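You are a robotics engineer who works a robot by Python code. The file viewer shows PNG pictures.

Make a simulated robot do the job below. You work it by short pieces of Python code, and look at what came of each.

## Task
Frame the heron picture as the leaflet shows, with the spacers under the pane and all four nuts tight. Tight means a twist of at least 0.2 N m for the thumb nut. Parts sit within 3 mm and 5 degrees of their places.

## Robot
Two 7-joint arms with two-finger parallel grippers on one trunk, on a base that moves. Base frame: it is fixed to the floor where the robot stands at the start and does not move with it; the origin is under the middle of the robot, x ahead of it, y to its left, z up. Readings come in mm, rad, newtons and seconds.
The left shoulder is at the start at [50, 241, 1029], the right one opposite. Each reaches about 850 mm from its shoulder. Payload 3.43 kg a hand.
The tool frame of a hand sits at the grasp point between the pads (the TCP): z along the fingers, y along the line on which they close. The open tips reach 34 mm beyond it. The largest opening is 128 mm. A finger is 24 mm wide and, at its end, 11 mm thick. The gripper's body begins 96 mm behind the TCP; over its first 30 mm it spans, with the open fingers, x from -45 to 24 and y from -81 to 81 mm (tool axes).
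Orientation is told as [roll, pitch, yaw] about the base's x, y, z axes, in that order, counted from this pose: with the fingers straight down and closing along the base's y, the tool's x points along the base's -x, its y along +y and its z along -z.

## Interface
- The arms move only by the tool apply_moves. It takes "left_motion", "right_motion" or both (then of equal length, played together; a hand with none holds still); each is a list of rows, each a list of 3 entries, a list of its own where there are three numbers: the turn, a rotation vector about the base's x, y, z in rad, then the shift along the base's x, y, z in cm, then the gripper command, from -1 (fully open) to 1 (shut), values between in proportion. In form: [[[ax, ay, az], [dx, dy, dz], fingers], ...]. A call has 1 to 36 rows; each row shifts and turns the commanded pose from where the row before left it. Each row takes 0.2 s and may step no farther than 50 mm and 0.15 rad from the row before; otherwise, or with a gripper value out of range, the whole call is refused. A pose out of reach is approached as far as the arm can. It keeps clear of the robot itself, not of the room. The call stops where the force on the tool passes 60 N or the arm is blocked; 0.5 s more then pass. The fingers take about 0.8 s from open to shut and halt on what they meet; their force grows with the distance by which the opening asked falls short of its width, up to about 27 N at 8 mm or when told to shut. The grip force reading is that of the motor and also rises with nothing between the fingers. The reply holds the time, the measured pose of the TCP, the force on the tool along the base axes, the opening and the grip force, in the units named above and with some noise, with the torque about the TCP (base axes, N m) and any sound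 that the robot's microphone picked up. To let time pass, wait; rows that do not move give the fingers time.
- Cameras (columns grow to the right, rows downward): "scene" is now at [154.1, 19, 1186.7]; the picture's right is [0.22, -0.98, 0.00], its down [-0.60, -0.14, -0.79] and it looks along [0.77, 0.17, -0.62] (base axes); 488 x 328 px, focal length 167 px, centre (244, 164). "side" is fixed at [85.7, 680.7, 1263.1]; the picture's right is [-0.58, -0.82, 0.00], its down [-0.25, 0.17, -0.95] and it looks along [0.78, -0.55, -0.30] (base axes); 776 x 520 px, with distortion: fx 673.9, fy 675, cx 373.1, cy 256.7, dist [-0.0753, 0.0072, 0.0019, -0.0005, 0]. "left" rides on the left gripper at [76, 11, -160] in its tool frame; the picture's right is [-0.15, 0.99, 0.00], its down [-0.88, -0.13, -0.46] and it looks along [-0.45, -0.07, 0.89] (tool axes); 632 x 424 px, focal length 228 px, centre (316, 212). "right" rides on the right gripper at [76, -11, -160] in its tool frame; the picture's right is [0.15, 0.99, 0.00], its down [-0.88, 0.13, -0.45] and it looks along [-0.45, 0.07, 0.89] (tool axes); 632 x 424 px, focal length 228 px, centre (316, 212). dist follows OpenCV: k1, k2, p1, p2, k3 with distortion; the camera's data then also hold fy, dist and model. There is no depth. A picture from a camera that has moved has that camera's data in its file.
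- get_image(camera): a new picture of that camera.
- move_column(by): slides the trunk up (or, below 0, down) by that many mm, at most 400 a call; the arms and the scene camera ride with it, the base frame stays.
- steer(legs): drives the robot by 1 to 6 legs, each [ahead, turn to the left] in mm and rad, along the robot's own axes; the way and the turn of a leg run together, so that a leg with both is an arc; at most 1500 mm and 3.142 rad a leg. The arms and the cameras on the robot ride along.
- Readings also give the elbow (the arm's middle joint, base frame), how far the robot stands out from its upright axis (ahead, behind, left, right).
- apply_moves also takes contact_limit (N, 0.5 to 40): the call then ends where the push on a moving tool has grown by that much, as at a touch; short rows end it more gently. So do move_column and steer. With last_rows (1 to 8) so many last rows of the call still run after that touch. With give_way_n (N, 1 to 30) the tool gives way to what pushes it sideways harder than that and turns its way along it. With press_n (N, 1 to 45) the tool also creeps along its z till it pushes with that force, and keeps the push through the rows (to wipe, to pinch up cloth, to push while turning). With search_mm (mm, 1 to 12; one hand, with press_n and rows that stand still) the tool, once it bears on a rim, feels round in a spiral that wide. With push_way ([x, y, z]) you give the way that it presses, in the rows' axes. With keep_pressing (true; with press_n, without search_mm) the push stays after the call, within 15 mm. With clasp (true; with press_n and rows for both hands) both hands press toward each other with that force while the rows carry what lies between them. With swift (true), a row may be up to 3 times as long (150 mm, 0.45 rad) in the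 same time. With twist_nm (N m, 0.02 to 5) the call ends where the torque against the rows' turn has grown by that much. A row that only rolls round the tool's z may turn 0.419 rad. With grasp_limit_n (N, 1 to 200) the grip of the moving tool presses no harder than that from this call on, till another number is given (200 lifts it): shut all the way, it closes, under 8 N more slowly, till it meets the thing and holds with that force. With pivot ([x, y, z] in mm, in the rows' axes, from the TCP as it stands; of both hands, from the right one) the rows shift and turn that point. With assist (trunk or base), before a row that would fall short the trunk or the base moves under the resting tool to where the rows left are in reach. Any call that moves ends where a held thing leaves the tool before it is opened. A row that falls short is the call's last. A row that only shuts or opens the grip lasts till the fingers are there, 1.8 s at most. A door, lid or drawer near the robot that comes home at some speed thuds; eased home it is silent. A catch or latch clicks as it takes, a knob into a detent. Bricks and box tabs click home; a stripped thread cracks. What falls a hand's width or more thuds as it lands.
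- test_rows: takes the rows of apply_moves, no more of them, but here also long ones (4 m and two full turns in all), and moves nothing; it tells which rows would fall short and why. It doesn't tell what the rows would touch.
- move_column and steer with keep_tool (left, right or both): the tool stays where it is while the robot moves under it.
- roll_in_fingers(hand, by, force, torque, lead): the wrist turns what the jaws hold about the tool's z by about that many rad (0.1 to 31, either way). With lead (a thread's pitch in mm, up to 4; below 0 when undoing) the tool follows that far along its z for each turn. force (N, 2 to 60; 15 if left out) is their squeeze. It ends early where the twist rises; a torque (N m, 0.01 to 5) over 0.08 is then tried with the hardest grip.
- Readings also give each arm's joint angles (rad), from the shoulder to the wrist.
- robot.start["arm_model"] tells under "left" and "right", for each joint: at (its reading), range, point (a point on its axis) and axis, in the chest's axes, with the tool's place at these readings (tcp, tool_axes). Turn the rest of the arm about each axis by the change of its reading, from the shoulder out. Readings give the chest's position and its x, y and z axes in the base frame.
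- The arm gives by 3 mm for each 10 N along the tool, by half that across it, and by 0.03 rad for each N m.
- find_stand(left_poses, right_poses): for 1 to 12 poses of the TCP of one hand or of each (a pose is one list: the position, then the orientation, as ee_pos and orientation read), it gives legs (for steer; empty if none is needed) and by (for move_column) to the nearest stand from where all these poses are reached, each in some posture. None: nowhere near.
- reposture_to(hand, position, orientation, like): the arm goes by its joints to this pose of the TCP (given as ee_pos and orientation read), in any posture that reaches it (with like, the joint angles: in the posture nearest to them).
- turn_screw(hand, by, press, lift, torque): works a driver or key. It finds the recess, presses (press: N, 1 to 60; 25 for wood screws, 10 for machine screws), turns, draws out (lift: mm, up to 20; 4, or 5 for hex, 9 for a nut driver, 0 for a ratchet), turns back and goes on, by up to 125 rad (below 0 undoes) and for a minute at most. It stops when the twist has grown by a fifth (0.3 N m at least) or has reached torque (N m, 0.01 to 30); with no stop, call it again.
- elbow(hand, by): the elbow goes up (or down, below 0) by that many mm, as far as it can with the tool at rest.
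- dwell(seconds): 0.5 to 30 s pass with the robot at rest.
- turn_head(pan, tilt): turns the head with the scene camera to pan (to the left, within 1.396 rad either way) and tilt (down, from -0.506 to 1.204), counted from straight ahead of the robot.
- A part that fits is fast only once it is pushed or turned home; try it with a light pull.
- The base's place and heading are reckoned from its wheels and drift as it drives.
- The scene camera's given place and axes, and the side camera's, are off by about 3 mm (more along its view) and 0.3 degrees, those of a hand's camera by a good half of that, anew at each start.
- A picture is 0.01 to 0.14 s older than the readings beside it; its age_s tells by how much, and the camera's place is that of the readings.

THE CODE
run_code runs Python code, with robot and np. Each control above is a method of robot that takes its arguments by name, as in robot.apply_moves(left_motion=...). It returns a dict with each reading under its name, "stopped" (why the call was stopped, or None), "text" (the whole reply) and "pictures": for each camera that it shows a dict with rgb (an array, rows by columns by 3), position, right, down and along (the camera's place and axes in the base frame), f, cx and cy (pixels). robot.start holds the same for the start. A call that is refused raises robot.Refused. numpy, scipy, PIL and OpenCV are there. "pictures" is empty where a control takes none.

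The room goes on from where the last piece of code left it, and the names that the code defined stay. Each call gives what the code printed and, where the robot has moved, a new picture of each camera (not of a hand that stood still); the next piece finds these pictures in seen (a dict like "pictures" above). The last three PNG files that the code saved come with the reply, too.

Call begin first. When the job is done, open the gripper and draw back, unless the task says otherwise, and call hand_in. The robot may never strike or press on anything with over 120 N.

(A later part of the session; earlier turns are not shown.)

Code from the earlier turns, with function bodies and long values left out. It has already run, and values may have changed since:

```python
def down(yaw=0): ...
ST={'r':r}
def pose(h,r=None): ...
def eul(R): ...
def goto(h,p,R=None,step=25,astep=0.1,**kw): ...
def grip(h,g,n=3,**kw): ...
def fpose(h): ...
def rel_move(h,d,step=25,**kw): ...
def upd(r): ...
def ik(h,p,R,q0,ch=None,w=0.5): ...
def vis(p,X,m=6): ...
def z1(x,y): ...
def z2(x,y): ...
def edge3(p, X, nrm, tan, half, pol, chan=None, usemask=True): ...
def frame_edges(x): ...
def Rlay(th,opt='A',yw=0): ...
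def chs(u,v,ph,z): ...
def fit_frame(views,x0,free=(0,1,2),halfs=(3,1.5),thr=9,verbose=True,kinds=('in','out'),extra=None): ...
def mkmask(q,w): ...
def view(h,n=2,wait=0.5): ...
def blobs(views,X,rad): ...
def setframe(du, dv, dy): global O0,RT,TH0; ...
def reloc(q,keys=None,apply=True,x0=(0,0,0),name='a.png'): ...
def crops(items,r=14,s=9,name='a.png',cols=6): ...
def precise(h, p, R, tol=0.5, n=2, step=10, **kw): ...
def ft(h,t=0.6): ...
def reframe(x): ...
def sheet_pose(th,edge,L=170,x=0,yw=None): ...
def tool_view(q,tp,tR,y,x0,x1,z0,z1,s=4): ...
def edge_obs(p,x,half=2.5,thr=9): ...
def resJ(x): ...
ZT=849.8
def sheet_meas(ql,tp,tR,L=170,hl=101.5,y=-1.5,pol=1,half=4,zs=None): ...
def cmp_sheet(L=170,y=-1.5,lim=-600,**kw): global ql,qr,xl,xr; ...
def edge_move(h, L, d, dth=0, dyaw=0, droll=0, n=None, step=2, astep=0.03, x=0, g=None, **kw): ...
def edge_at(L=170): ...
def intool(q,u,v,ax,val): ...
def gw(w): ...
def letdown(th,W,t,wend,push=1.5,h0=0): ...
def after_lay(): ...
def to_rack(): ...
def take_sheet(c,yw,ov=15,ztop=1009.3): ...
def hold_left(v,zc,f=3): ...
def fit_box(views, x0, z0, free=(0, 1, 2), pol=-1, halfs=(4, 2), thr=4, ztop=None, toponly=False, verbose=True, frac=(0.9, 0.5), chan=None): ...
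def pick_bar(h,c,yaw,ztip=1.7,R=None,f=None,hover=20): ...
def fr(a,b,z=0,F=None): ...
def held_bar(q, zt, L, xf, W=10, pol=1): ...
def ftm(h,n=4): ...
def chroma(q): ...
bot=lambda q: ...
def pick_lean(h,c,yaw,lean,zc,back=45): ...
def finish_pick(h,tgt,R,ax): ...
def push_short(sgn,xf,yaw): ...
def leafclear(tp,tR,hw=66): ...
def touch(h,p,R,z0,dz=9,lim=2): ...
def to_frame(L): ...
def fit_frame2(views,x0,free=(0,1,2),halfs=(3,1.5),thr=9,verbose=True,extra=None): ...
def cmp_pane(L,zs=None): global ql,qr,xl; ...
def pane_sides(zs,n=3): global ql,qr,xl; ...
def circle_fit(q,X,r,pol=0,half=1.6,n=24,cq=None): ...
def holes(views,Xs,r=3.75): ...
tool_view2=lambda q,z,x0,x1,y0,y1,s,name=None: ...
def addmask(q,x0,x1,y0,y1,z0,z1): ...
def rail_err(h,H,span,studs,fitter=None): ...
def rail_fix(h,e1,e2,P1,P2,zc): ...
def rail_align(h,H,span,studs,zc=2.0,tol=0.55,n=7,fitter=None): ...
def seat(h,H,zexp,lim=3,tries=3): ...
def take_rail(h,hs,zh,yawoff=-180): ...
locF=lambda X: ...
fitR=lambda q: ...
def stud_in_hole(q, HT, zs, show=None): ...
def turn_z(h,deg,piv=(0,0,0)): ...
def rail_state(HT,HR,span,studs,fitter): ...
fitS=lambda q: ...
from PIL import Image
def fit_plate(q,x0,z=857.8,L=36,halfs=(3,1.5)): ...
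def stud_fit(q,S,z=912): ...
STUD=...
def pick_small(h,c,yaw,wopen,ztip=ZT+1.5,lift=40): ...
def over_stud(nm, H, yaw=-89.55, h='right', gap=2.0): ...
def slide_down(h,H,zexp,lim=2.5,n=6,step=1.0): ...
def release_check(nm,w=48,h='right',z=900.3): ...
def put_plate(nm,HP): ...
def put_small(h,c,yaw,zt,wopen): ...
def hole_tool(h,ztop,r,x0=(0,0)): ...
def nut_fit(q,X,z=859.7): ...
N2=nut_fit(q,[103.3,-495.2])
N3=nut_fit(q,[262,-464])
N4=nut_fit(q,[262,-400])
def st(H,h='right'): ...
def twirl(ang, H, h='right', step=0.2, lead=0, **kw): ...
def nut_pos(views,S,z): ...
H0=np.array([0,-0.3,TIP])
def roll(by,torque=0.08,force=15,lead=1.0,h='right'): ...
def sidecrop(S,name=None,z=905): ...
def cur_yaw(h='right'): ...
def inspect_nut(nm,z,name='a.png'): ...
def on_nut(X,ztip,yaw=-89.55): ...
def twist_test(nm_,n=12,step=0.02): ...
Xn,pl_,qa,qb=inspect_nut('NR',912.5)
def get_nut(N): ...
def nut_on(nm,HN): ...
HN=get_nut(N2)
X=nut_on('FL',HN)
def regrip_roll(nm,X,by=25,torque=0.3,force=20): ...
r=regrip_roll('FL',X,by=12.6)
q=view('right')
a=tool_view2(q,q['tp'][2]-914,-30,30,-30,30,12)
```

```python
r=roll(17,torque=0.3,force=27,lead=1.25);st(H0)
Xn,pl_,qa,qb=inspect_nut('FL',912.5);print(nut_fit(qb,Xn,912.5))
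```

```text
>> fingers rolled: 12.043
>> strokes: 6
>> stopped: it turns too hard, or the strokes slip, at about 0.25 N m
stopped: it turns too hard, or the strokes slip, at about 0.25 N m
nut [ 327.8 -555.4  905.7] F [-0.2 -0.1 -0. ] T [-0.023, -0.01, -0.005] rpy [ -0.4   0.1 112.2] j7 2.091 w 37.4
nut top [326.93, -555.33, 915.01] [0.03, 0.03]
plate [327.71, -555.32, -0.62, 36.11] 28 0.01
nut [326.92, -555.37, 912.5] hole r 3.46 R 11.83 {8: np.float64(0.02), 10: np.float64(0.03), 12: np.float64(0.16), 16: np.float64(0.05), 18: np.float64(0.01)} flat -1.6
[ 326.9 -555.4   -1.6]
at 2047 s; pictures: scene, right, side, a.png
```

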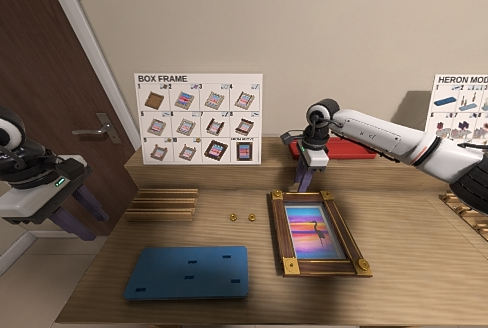

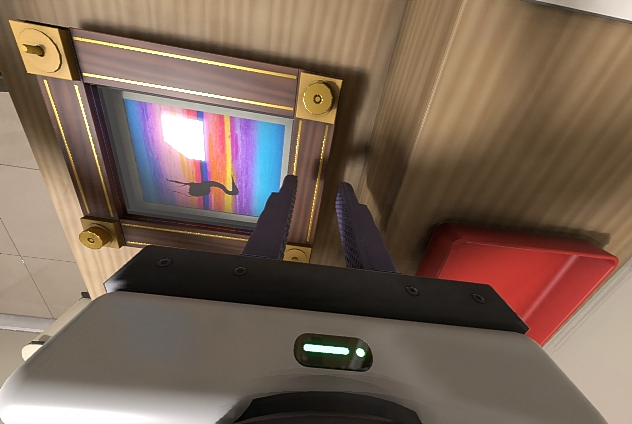

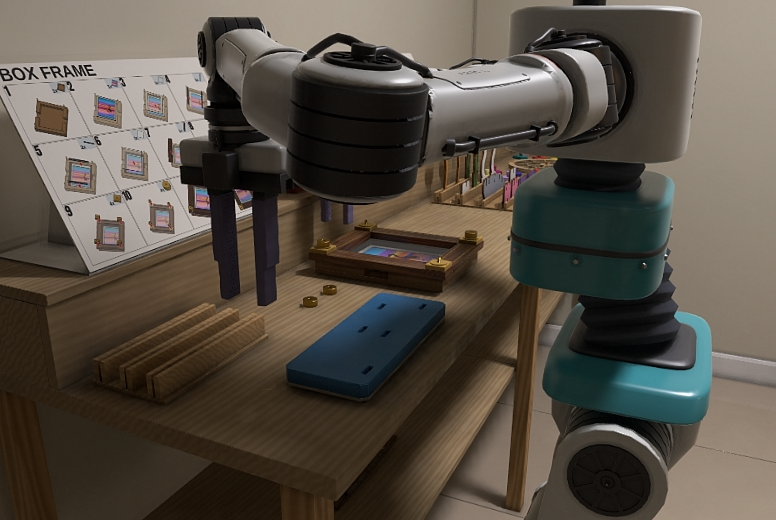

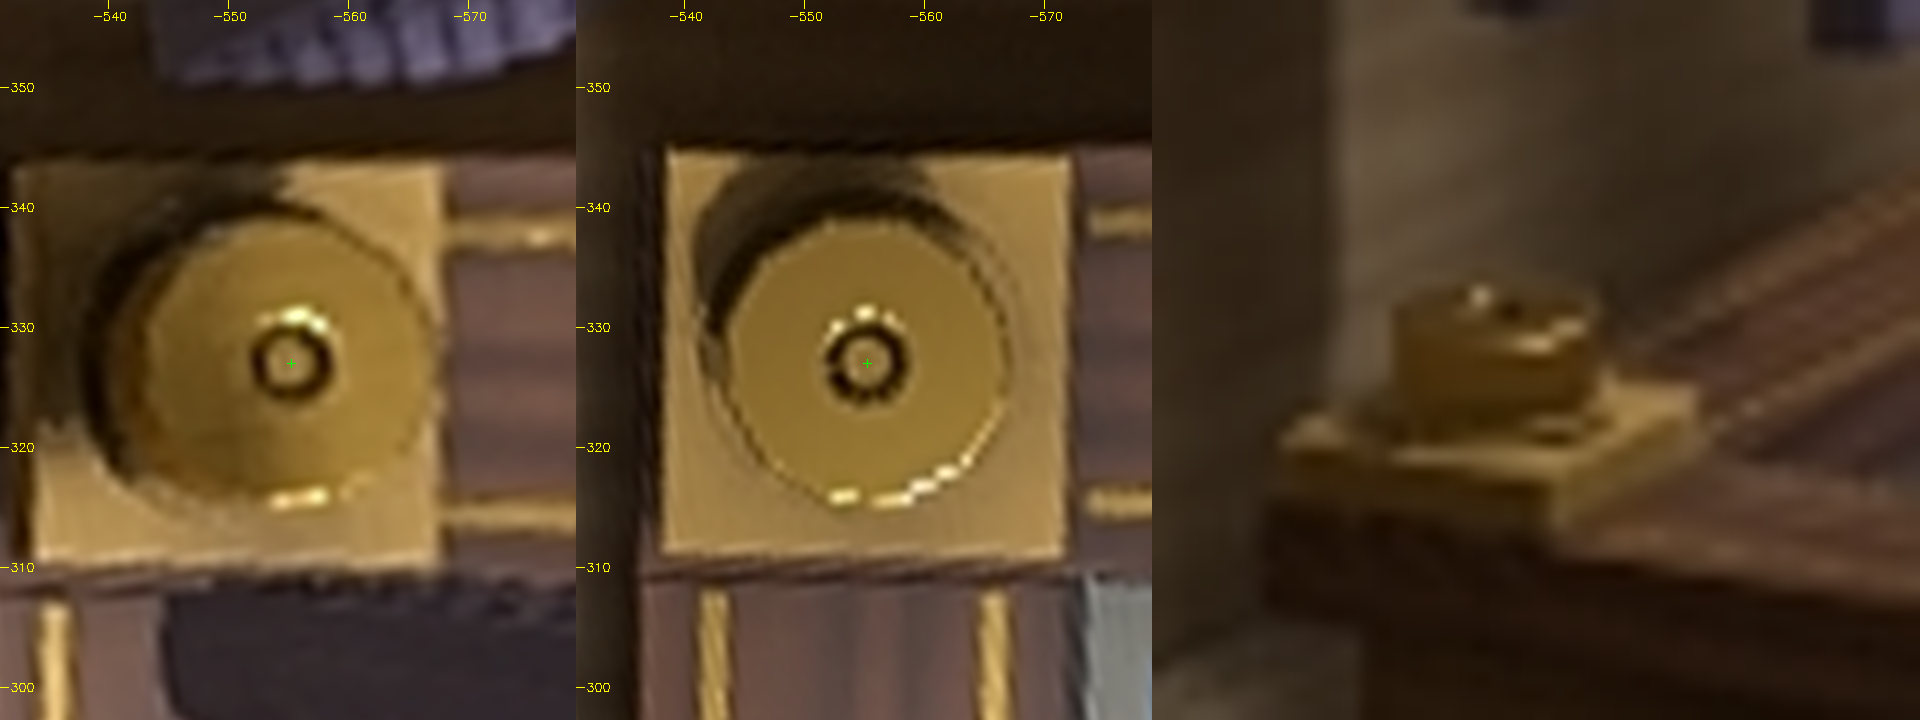

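```python
def confirm(nm,Xc,ph,nm_=0.3,yaw0=None):
    on_nut([Xc[0],Xc[1],913],904.6,yaw=(-90+ph) if yaw0 is None else yaw0)
    grip('right',1,2);st(H0)
    r=twist_test(nm_,n=36,step=0.022)
    grip('right',gw(38),3)
    Xn,pl_,qa,qb=inspect_nut(nm,912.5);N=nut_fit(qb,Xn,912.5)
    return N,pl_,bool(r['stopped'])
N,pl_,ok=confirm('FL',[326.9,-555.35],-1.6)
```

```text
nut [ 327.1 -555.5  903.7] F [ 0.1  0.3 -0.1] T [0.012, 0.022, -0.005] rpy [  0.   -0.  -91.6] j7 -0.625 w 37.4
nut [ 327.1 -555.5  903.7] F [-0.1 -0.  -0.2] T [0.001, 0.034, 0.0] rpy [  0.   -0.  -91.6] j7 -0.625 w 23.9
turned 0.705 in 8.3 s; torque [0.01, 0.03, -0.15] F [-1.3, 0.7, -1.2] w 22.2 | stopped in row 34 (right hand): the torque grew by the amount asked; the commanded pose is now the measured one
nut top [326.67, -555.4, 909.31] [0.03, 0.03]
plate [327.4, -555.45, -1.41, 36.2] 28 0.08
nut [326.69, -555.4, 912.5] hole r 3.44 R 11.87 {8: np.float64(0.05), 10: np.float64(0.03), 12: np.float64(0.15), 16: np.float64(0.03), 18: np.float64(0.0)} flat 10.5
at 2075 s; pictures: scene, side, a.png
```

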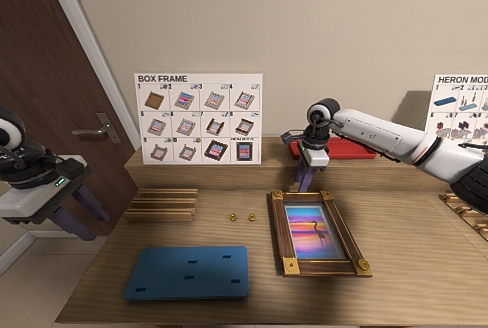

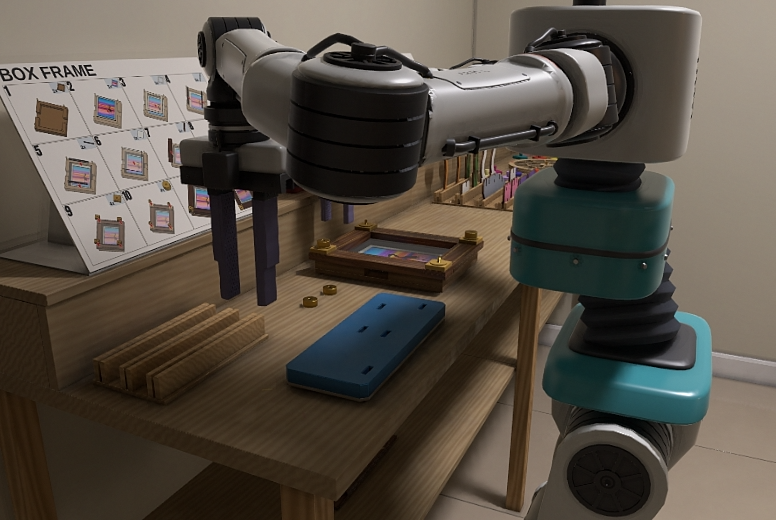

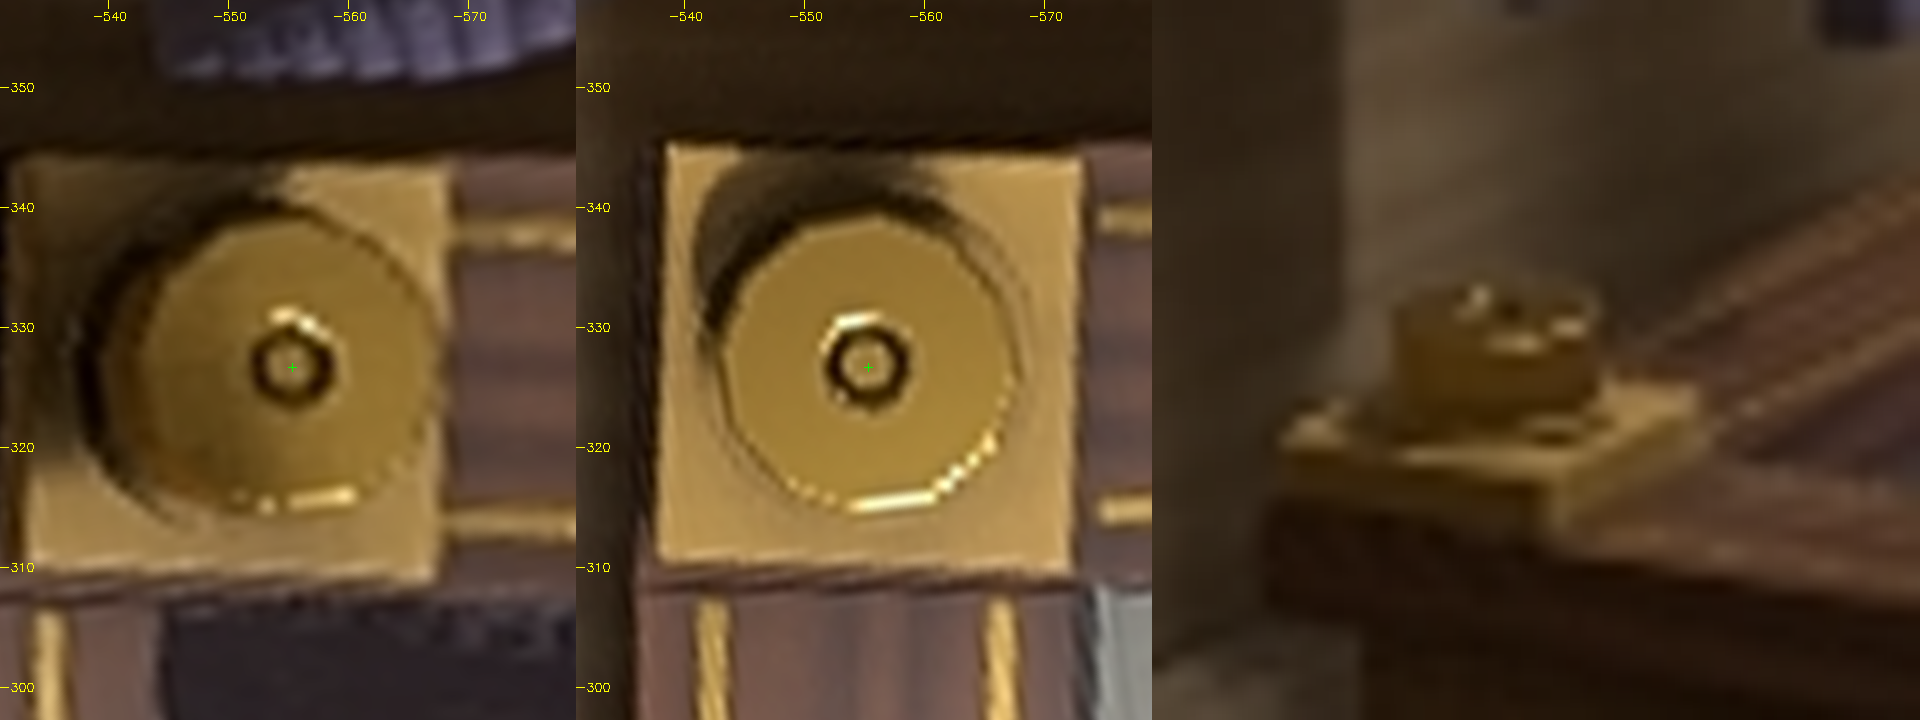

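```python
PH={'NR':(14.5,1903),'FL':(10.5,2075)}
rel_move('right',[0,0,20])
HN=get_nut(N3)
X=nut_on('FR',HN)
q=view('right');tool_view2(q,HN[2]-9.9,-25,25,-25,25,12,'b.png')
```

```text
nut [262.16, -463.75, 859.7] hole r 3.43 R 11.81 {8: np.float64(0.04), 10: np.float64(0.03), 12: np.float64(0.13), 16: np.float64(0.03), 18: np.float64(0.04)} flat 0.5
at [ 262.1 -463.7  885.4] tip 851.1 None
grip ([-0.34, 0.15, 0.17], [0.01, 0.02, -0.01], 24.0, 27.2)
lifted ([0.06, -0.15, -0.39], [0.0, -0.01, -0.01], 24.0, 26.9)
hole [-0.41, -0.26, 25.68] [3.44, 24.0, 0.07]
stud [327.42, -735.17, 912.0] 1.73 24 0.04
stud [327.41, -735.13, 912.0] 1.72 24 0.05
err [ 0.3 -0.4  2.1] [  0.2   0.2 -89.3]
nut [ 328.7 -734.6  913. ] F [-0.2 -0.1  0.4] T [-0.024, 0.019, 0.035] rpy [  0.2   0.2 -89.3] j7 -0.993 w 24.0
nut [ 328.4 -734.7  912.7] F [-0.3 -0.3  0.2] T [-0.022, 0.001, 0.005] rpy [  0.2   0.2 -89.3] j7 -0.993 w 24.0
nut [ 326.9 -734.8  911.2] F [-0.5 -0.1 -0.7] T [-0.024, 0.008, 0.02] rpy [  0.2   0.2 -89.3] j7 -0.991 w 24.0
nut [ 328.  -734.2  907.3] F [-1.9 -0.5 -0.1] T [0.008, 0.087, -0.015] rpy [ -0.1   0.2 -89.3] j7 -0.997 w 24.0
at 2117 s; pictures: scene, right, side, a.png, b.png
```

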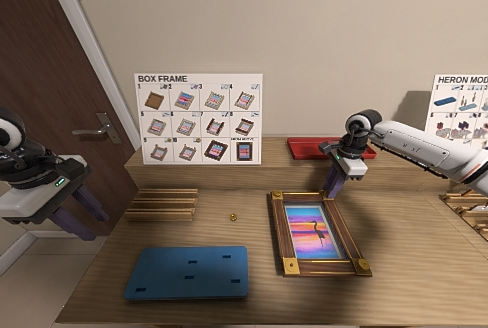

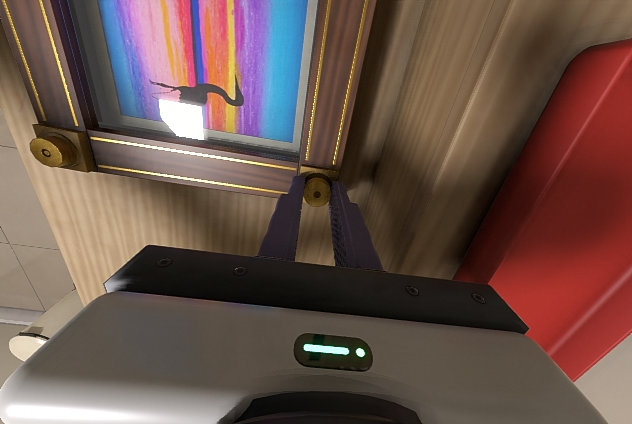

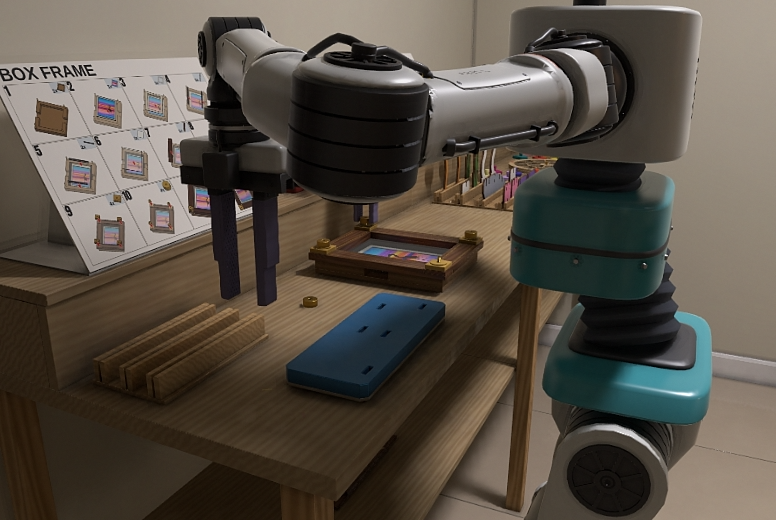

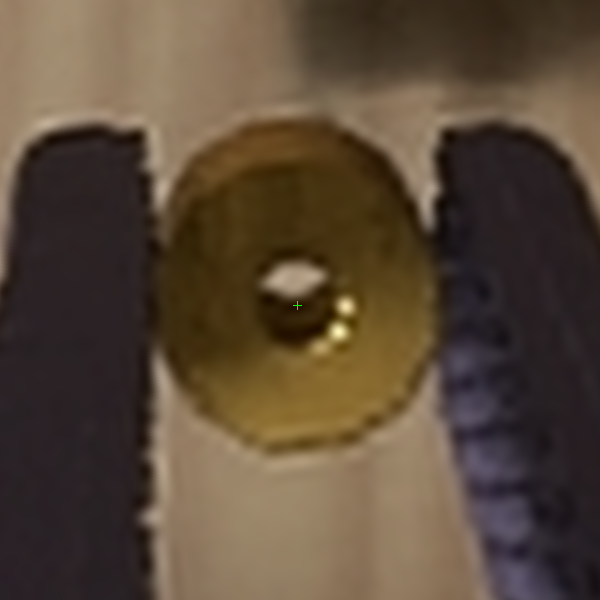

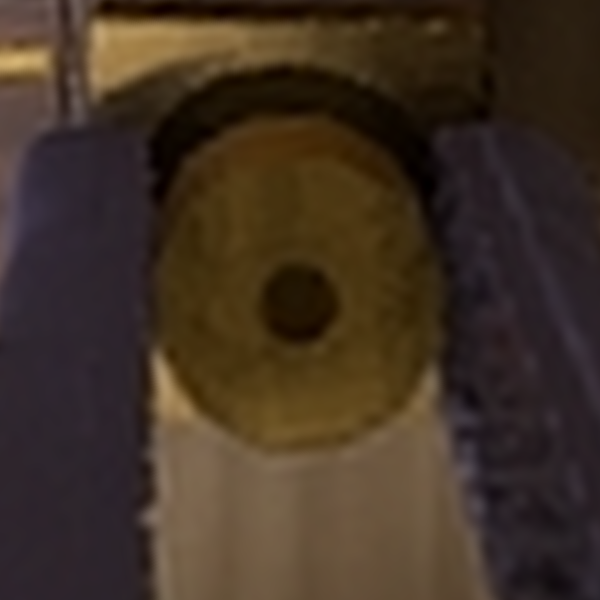

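```python
r=regrip_roll('FR',X-[0.5,0,0],by=12.6)
if not r['stopped']:
    r=roll(17,torque=0.3,force=27,lead=1.25);st(H0)
Xn,pl_,qa,qb=inspect_nut('FR',912.5);N=nut_fit(qb,Xn,912.5)
```

```text
nut [ 326.5 -735.   910.4] F [0.1 0.1 0.4] T [0.011, -0.0, 0.025] rpy [ -0.   -0.3 -89.8] j7 -0.983 w 38.0
>> fingers rolled: 12.601
>> strokes: 5
stopped: None
nut [ 327.5 -735.8  908. ] F [-0.3 -0.  -0. ] T [0.003, 0.027, 0.0] rpy [ 0.   0.5 88. ] j7 2.168 w 38.3
>> fingers rolled: 12.636
>> strokes: 6
>> stopped: the twist at the wrist rose to the torque asked for
stopped: the twist at the wrist rose to the torque asked for
nut [ 327.9 -735.   905.2] F [-0.1 -0.2  0.1] T [0.0, 0.011, 0.01] rpy [ 0.3  0.2 97.7] j7 1.99 w 37.3
nut top [326.94, -735.9, 909.47] [0.19, 0.19]
plate [327.2, -735.11, -0.69, 36.13] 28 0.02
nut [327.13, -735.85, 912.5] hole r 3.45 R 11.87 {8: np.float64(0.04), 10: np.float64(0.02), 12: np.float64(0.18), 16: np.float64(0.01), 18: np.float64(0.02)} flat 13.6
at 2228 s; pictures: scene, right, side, a.png
```

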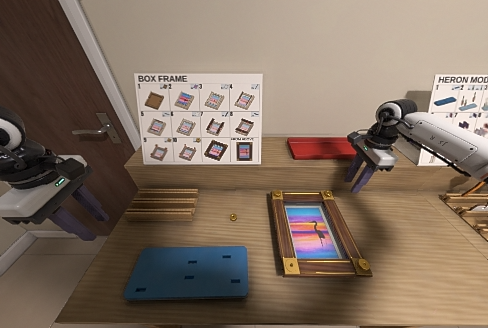

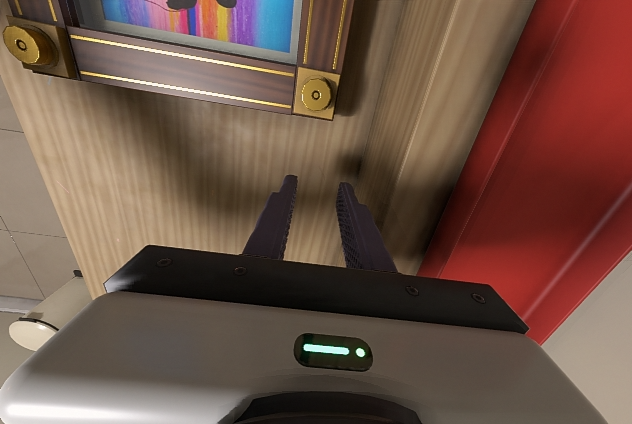

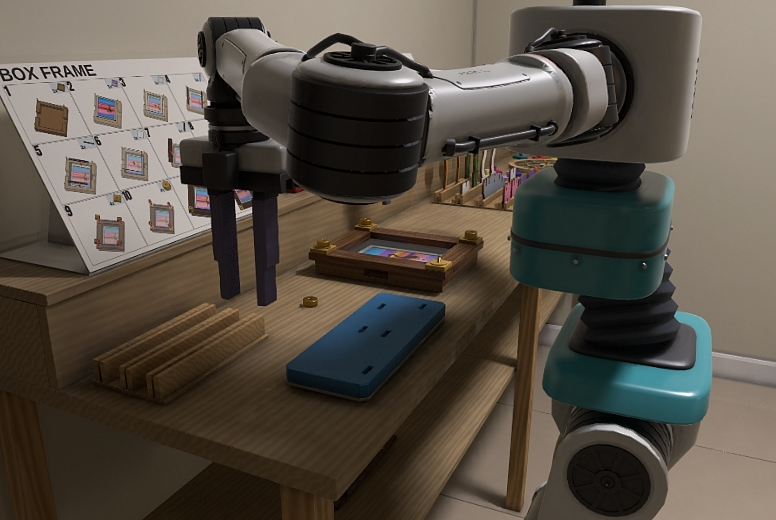

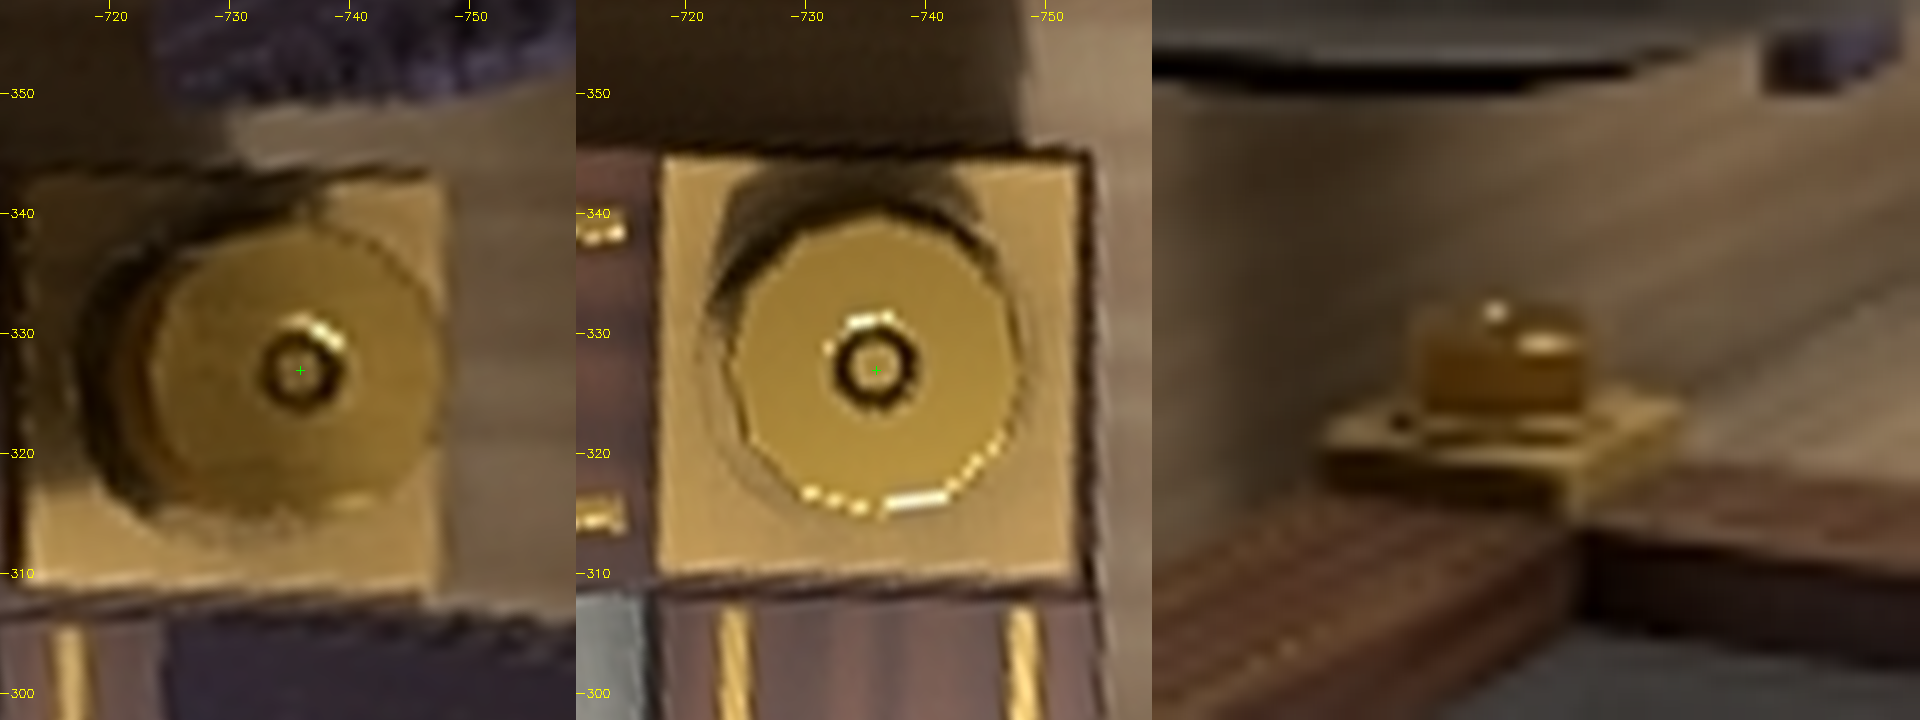

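```python
PH['FR']=(13.6,2228);NC={'FR':N[:2],'FL':np.array([326.7,-555.4]),'NR':np.array([97.2,-735.6])}
rel_move('right',[0,0,20])
HN=get_nut(N4)
X=nut_on('NL',HN)
q=view('right');tool_view2(q,HN[2]-9.9,-25,25,-25,25,12,'b.png')
```

```text
nut [264.32, -398.8, 859.7] hole r 3.48 R 11.86 {8: np.float64(0.06), 10: np.float64(0.05), 12: np.float64(0.11), 16: np.float64(0.04), 18: np.float64(0.01)} flat -0.3
at [ 263.7 -399.1  886.5] tip 852.2 None
grip ([-0.18, 0.32, -0.01], [0.0, 0.0, -0.01], 23.0, 27.4)
lifted ([0.18, 0.05, -0.79], [-0.02, -0.02, -0.01], 23.0, 27.8)
hole [-0.0, -0.33, 26.81] [3.46, 24.0, 0.08]
stud [97.38, -555.17, 912.0] 1.84 24 0.08
stud [97.38, -555.15, 912.0] 1.83 24 0.08
err [-0.2  0.1  2.8] [  0.1   0.1 -89.4]
nut [  96.8 -557.4  913.1] F [ 0.1 -0.2  0.4] T [0.047, -0.008, 0.015] rpy [  0.    0.2 -89.3] j7 0.019 w 23.0
nut [  96.9 -555.4  906.8] F [-1.3  0.2 -2.2] T [0.033, -0.012, 0.01] rpy [ -0.    0.2 -89.3] j7 0.014 w 22.3
at 2265 s; pictures: scene, right, side, a.png, b.png
```

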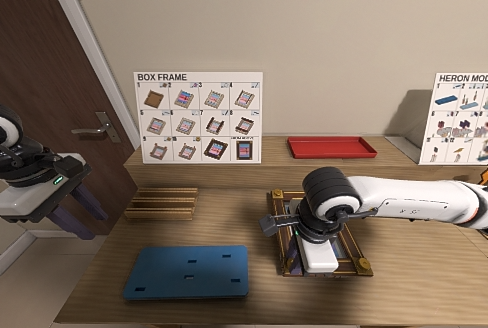

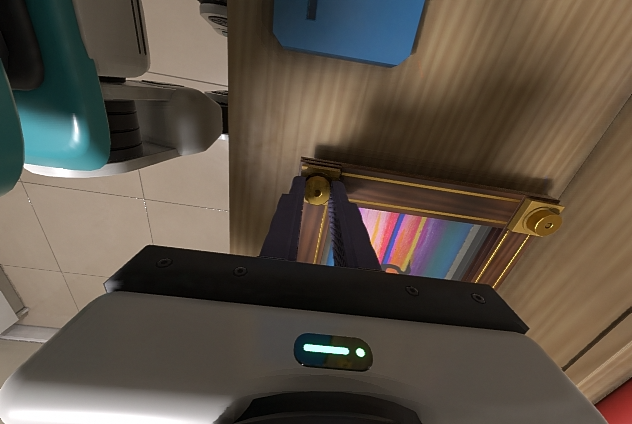

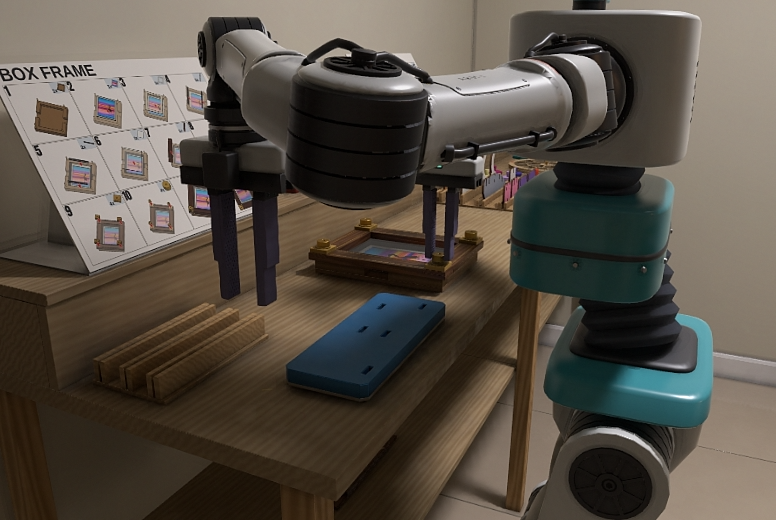

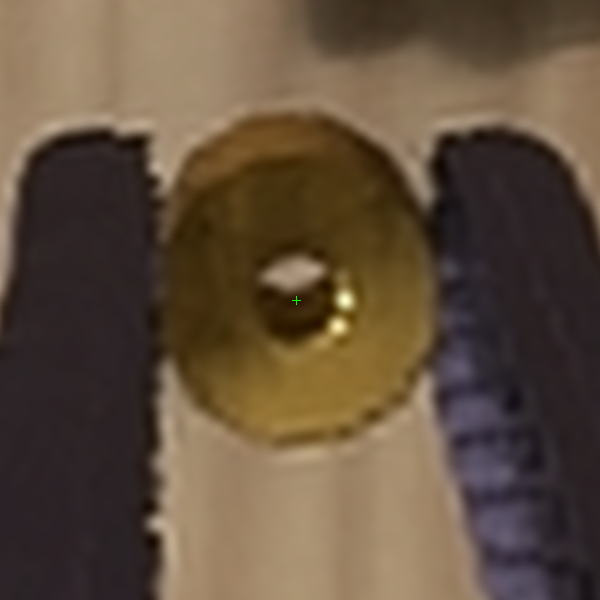

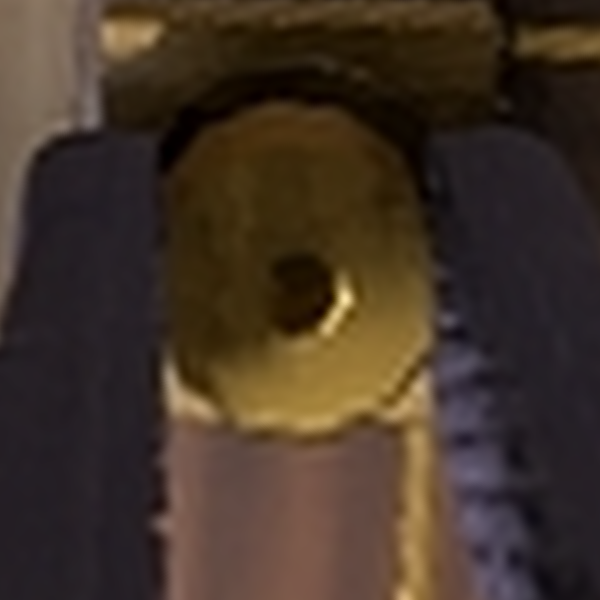

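```python
grip('right',gw(38),3)
R=down(-50);c=np.array([96.9,-555.5])
precise('right',np.array([c[0],c[1],X[2]+2.6])-R@H0,R,tol=0.4,n=3,step=3)
st(H0)
r=roll(12.6,torque=0.3,force=20,lead=1.25);st(H0)
if not r['stopped']:
    r=roll(17,torque=0.3,force=27,lead=1.25);st(H0)
def cur_yaw(h='right'):
    y=eul(pose(h)[1])[2];j=ST['r'][h+'_joint angles'][6];g=-120-np.degrees(j)
    return y+360*np.round((g-y)/360)
print(cur_yaw())
Xn,pl_,qa,qb=inspect_nut('NL',912.5);N=nut_fit(qb,Xn,912.5)
```

```text
nut [  96.1 -555.6  910.5] F [ 0.3 -0.   0. ] T [0.016, 0.008, -0.015] rpy [ -0.3   0.1 -50.1] j7 -0.663 w 38.2
>> fingers rolled: 12.601
>> strokes: 5
stopped: None
nut [  97.8 -556.7  908.3] F [ 0.   0.2 -0.3] T [-0.014, -0.015, 0.005] rpy [ -0.   -0.4 127.7] j7 2.44 w 36.8
>> fingers rolled: 12.113
>> strokes: 6
>> stopped: the twist at the wrist rose to the torque asked for
stopped: the twist at the wrist rose to the torque asked for
nut [  96.8 -555.   904.8] F [-0.   0.1  0.2] T [0.011, -0.012, -0.02] rpy [ -0.7  -0.4 161.8] j7 1.85 w 35.5
-198.1731389832811
nut top [96.73, -556.78, 910.26] [0.31, 0.31]
plate [98.21, -556.83, -0.28, 36.35] 28 0.03
nut [97.03, -556.74, 912.5] hole r 3.58 R 11.76 {8: np.float64(0.04), 10: np.float64(0.02), 12: np.float64(0.16), 16: np.float64(0.02), 18: np.float64(0.03)} flat 4.1
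at 2376 s; pictures: scene, right, side, a.png
```

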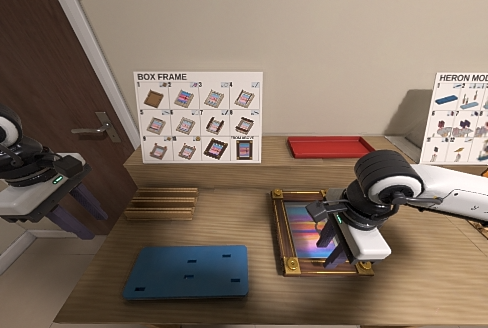

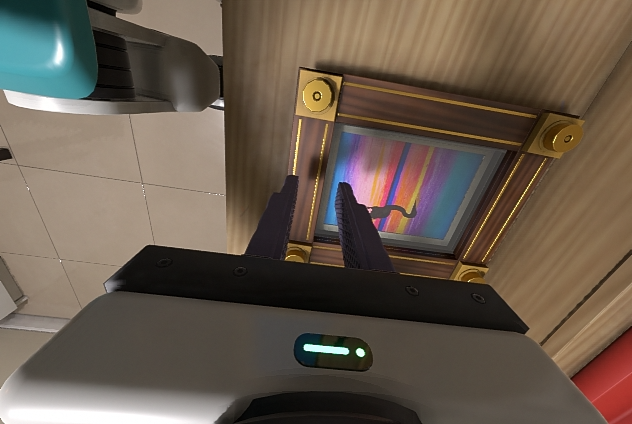

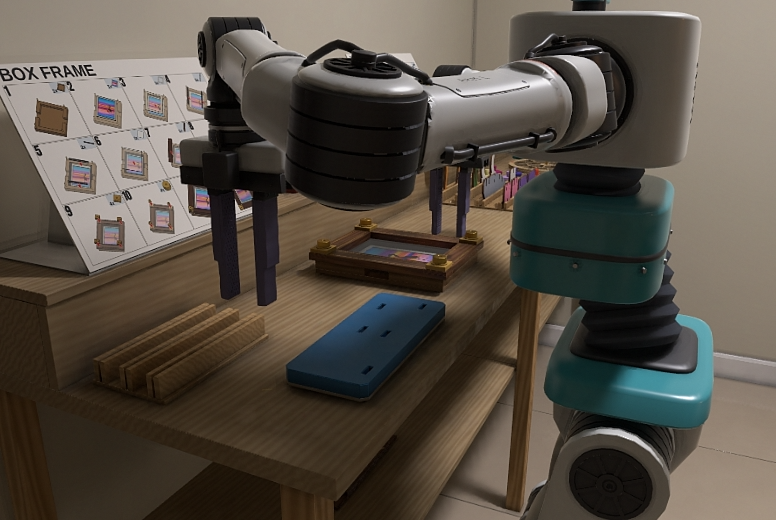

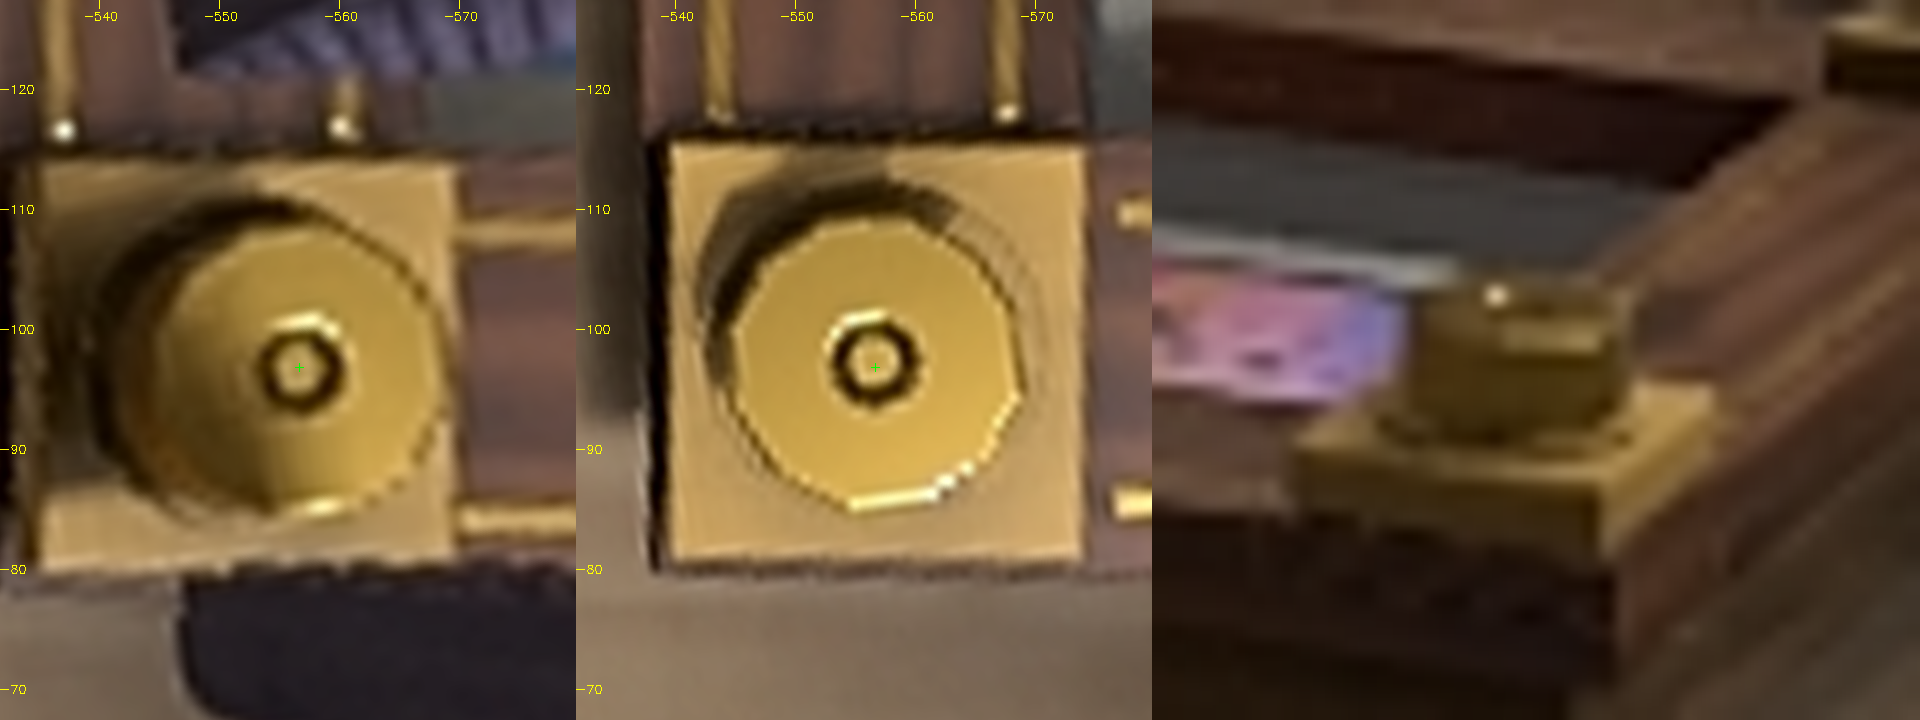

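```python
NC['NL']=N[:2];PH['NL']=(N[2],2376)
N,pl_,ok=confirm('NL',NC['NL'],PH['NL'][0]);print('NL before',PH['NL'],'after',N[2],ok);PH['NL']=(N[2],ST['r']['time'])
import shutil;shutil.copy('a.png','b.png')
rel_move('right',[0,0,15])
goto('right',[NC['FR'][0],NC['FR'][1],980],down(-90))
N,pl_,ok=confirm('FR',NC['FR'],PH['FR'][0]);print('FR before',PH['FR'],'after',N[2],ok);PH['FR']=(N[2],ST['r']['time'])
```

```text
nut [  96.7 -557.   905. ] F [0.2 0.3 0.1] T [0.004, -0.002, -0.005] rpy [  0.1  -0.  -86. ] j7 -0.042 w 35.5
nut [  95.9 -557.   905. ] F [-1.3 -0.3  0.4] T [0.002, 0.045, 0.005] rpy [ -0.5   0.1 -86. ] j7 -0.049 w 23.8
turned 0.429 in 5.9 s; torque [-0.02, -0.02, -0.04] F [-0.7, -0.1, -0.2] w 22.2 | stopped in row 21 (right hand): the torque grew by the amount asked; the commanded pose is now the measured one
nut top [96.57, -556.33, 912.17] [0.14, 0.14]
plate [97.93, -556.35, -0.67, 36.34] 28 0.02
nut [96.72, -556.31, 912.5] hole r 3.63 R 11.79 {8: np.float64(0.04), 10: np.float64(0.02), 12: np.float64(0.17), 16: np.float64(0.01), 18: np.float64(0.03)} flat 1.0
NL before (np.float64(4.076816917501517), 2376) after 0.9502682045647415 True
nut [ 328.  -735.   904.3] F [ 0.2 -0.1 -0.1] T [0.018, 0.002, -0.01] rpy [ -0.2  -0.1 -76.5] j7 -1.222 w 38.2
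nut [ 327.8 -735.   904.3] F [-0.8 -0.1  0.2] T [-0.022, 0.075, -0.04] rpy [ -0.2  -0.1 -76.6] j7 -1.222 w 22.9
turned 0.126 in 2.3 s; torque [-0.02, 0.03, -0.12] F [-1.5, 0.2, -0.4] w 22.2 | stopped in row 7 (right hand): the torque grew by the amount asked; the commanded pose is now the measured one
nut top [327.63, -735.36, 909.71] [0.23, 0.23]
plate [327.49, -734.64, -0.76, 36.18] 28 0.03
nut [327.38, -735.37, 912.5] hole r 3.48 R 11.86 {8: np.float64(0.05), 10: np.float64(0.05), 12: np.float64(0.15), 16: np.float64(0.04), 18: np.float64(0.04)} flat 13.6
FR before (13.6, 2228) after 13.634186567184472 True
at 2423 s; pictures: scene, right, side, b.png, a.png
```

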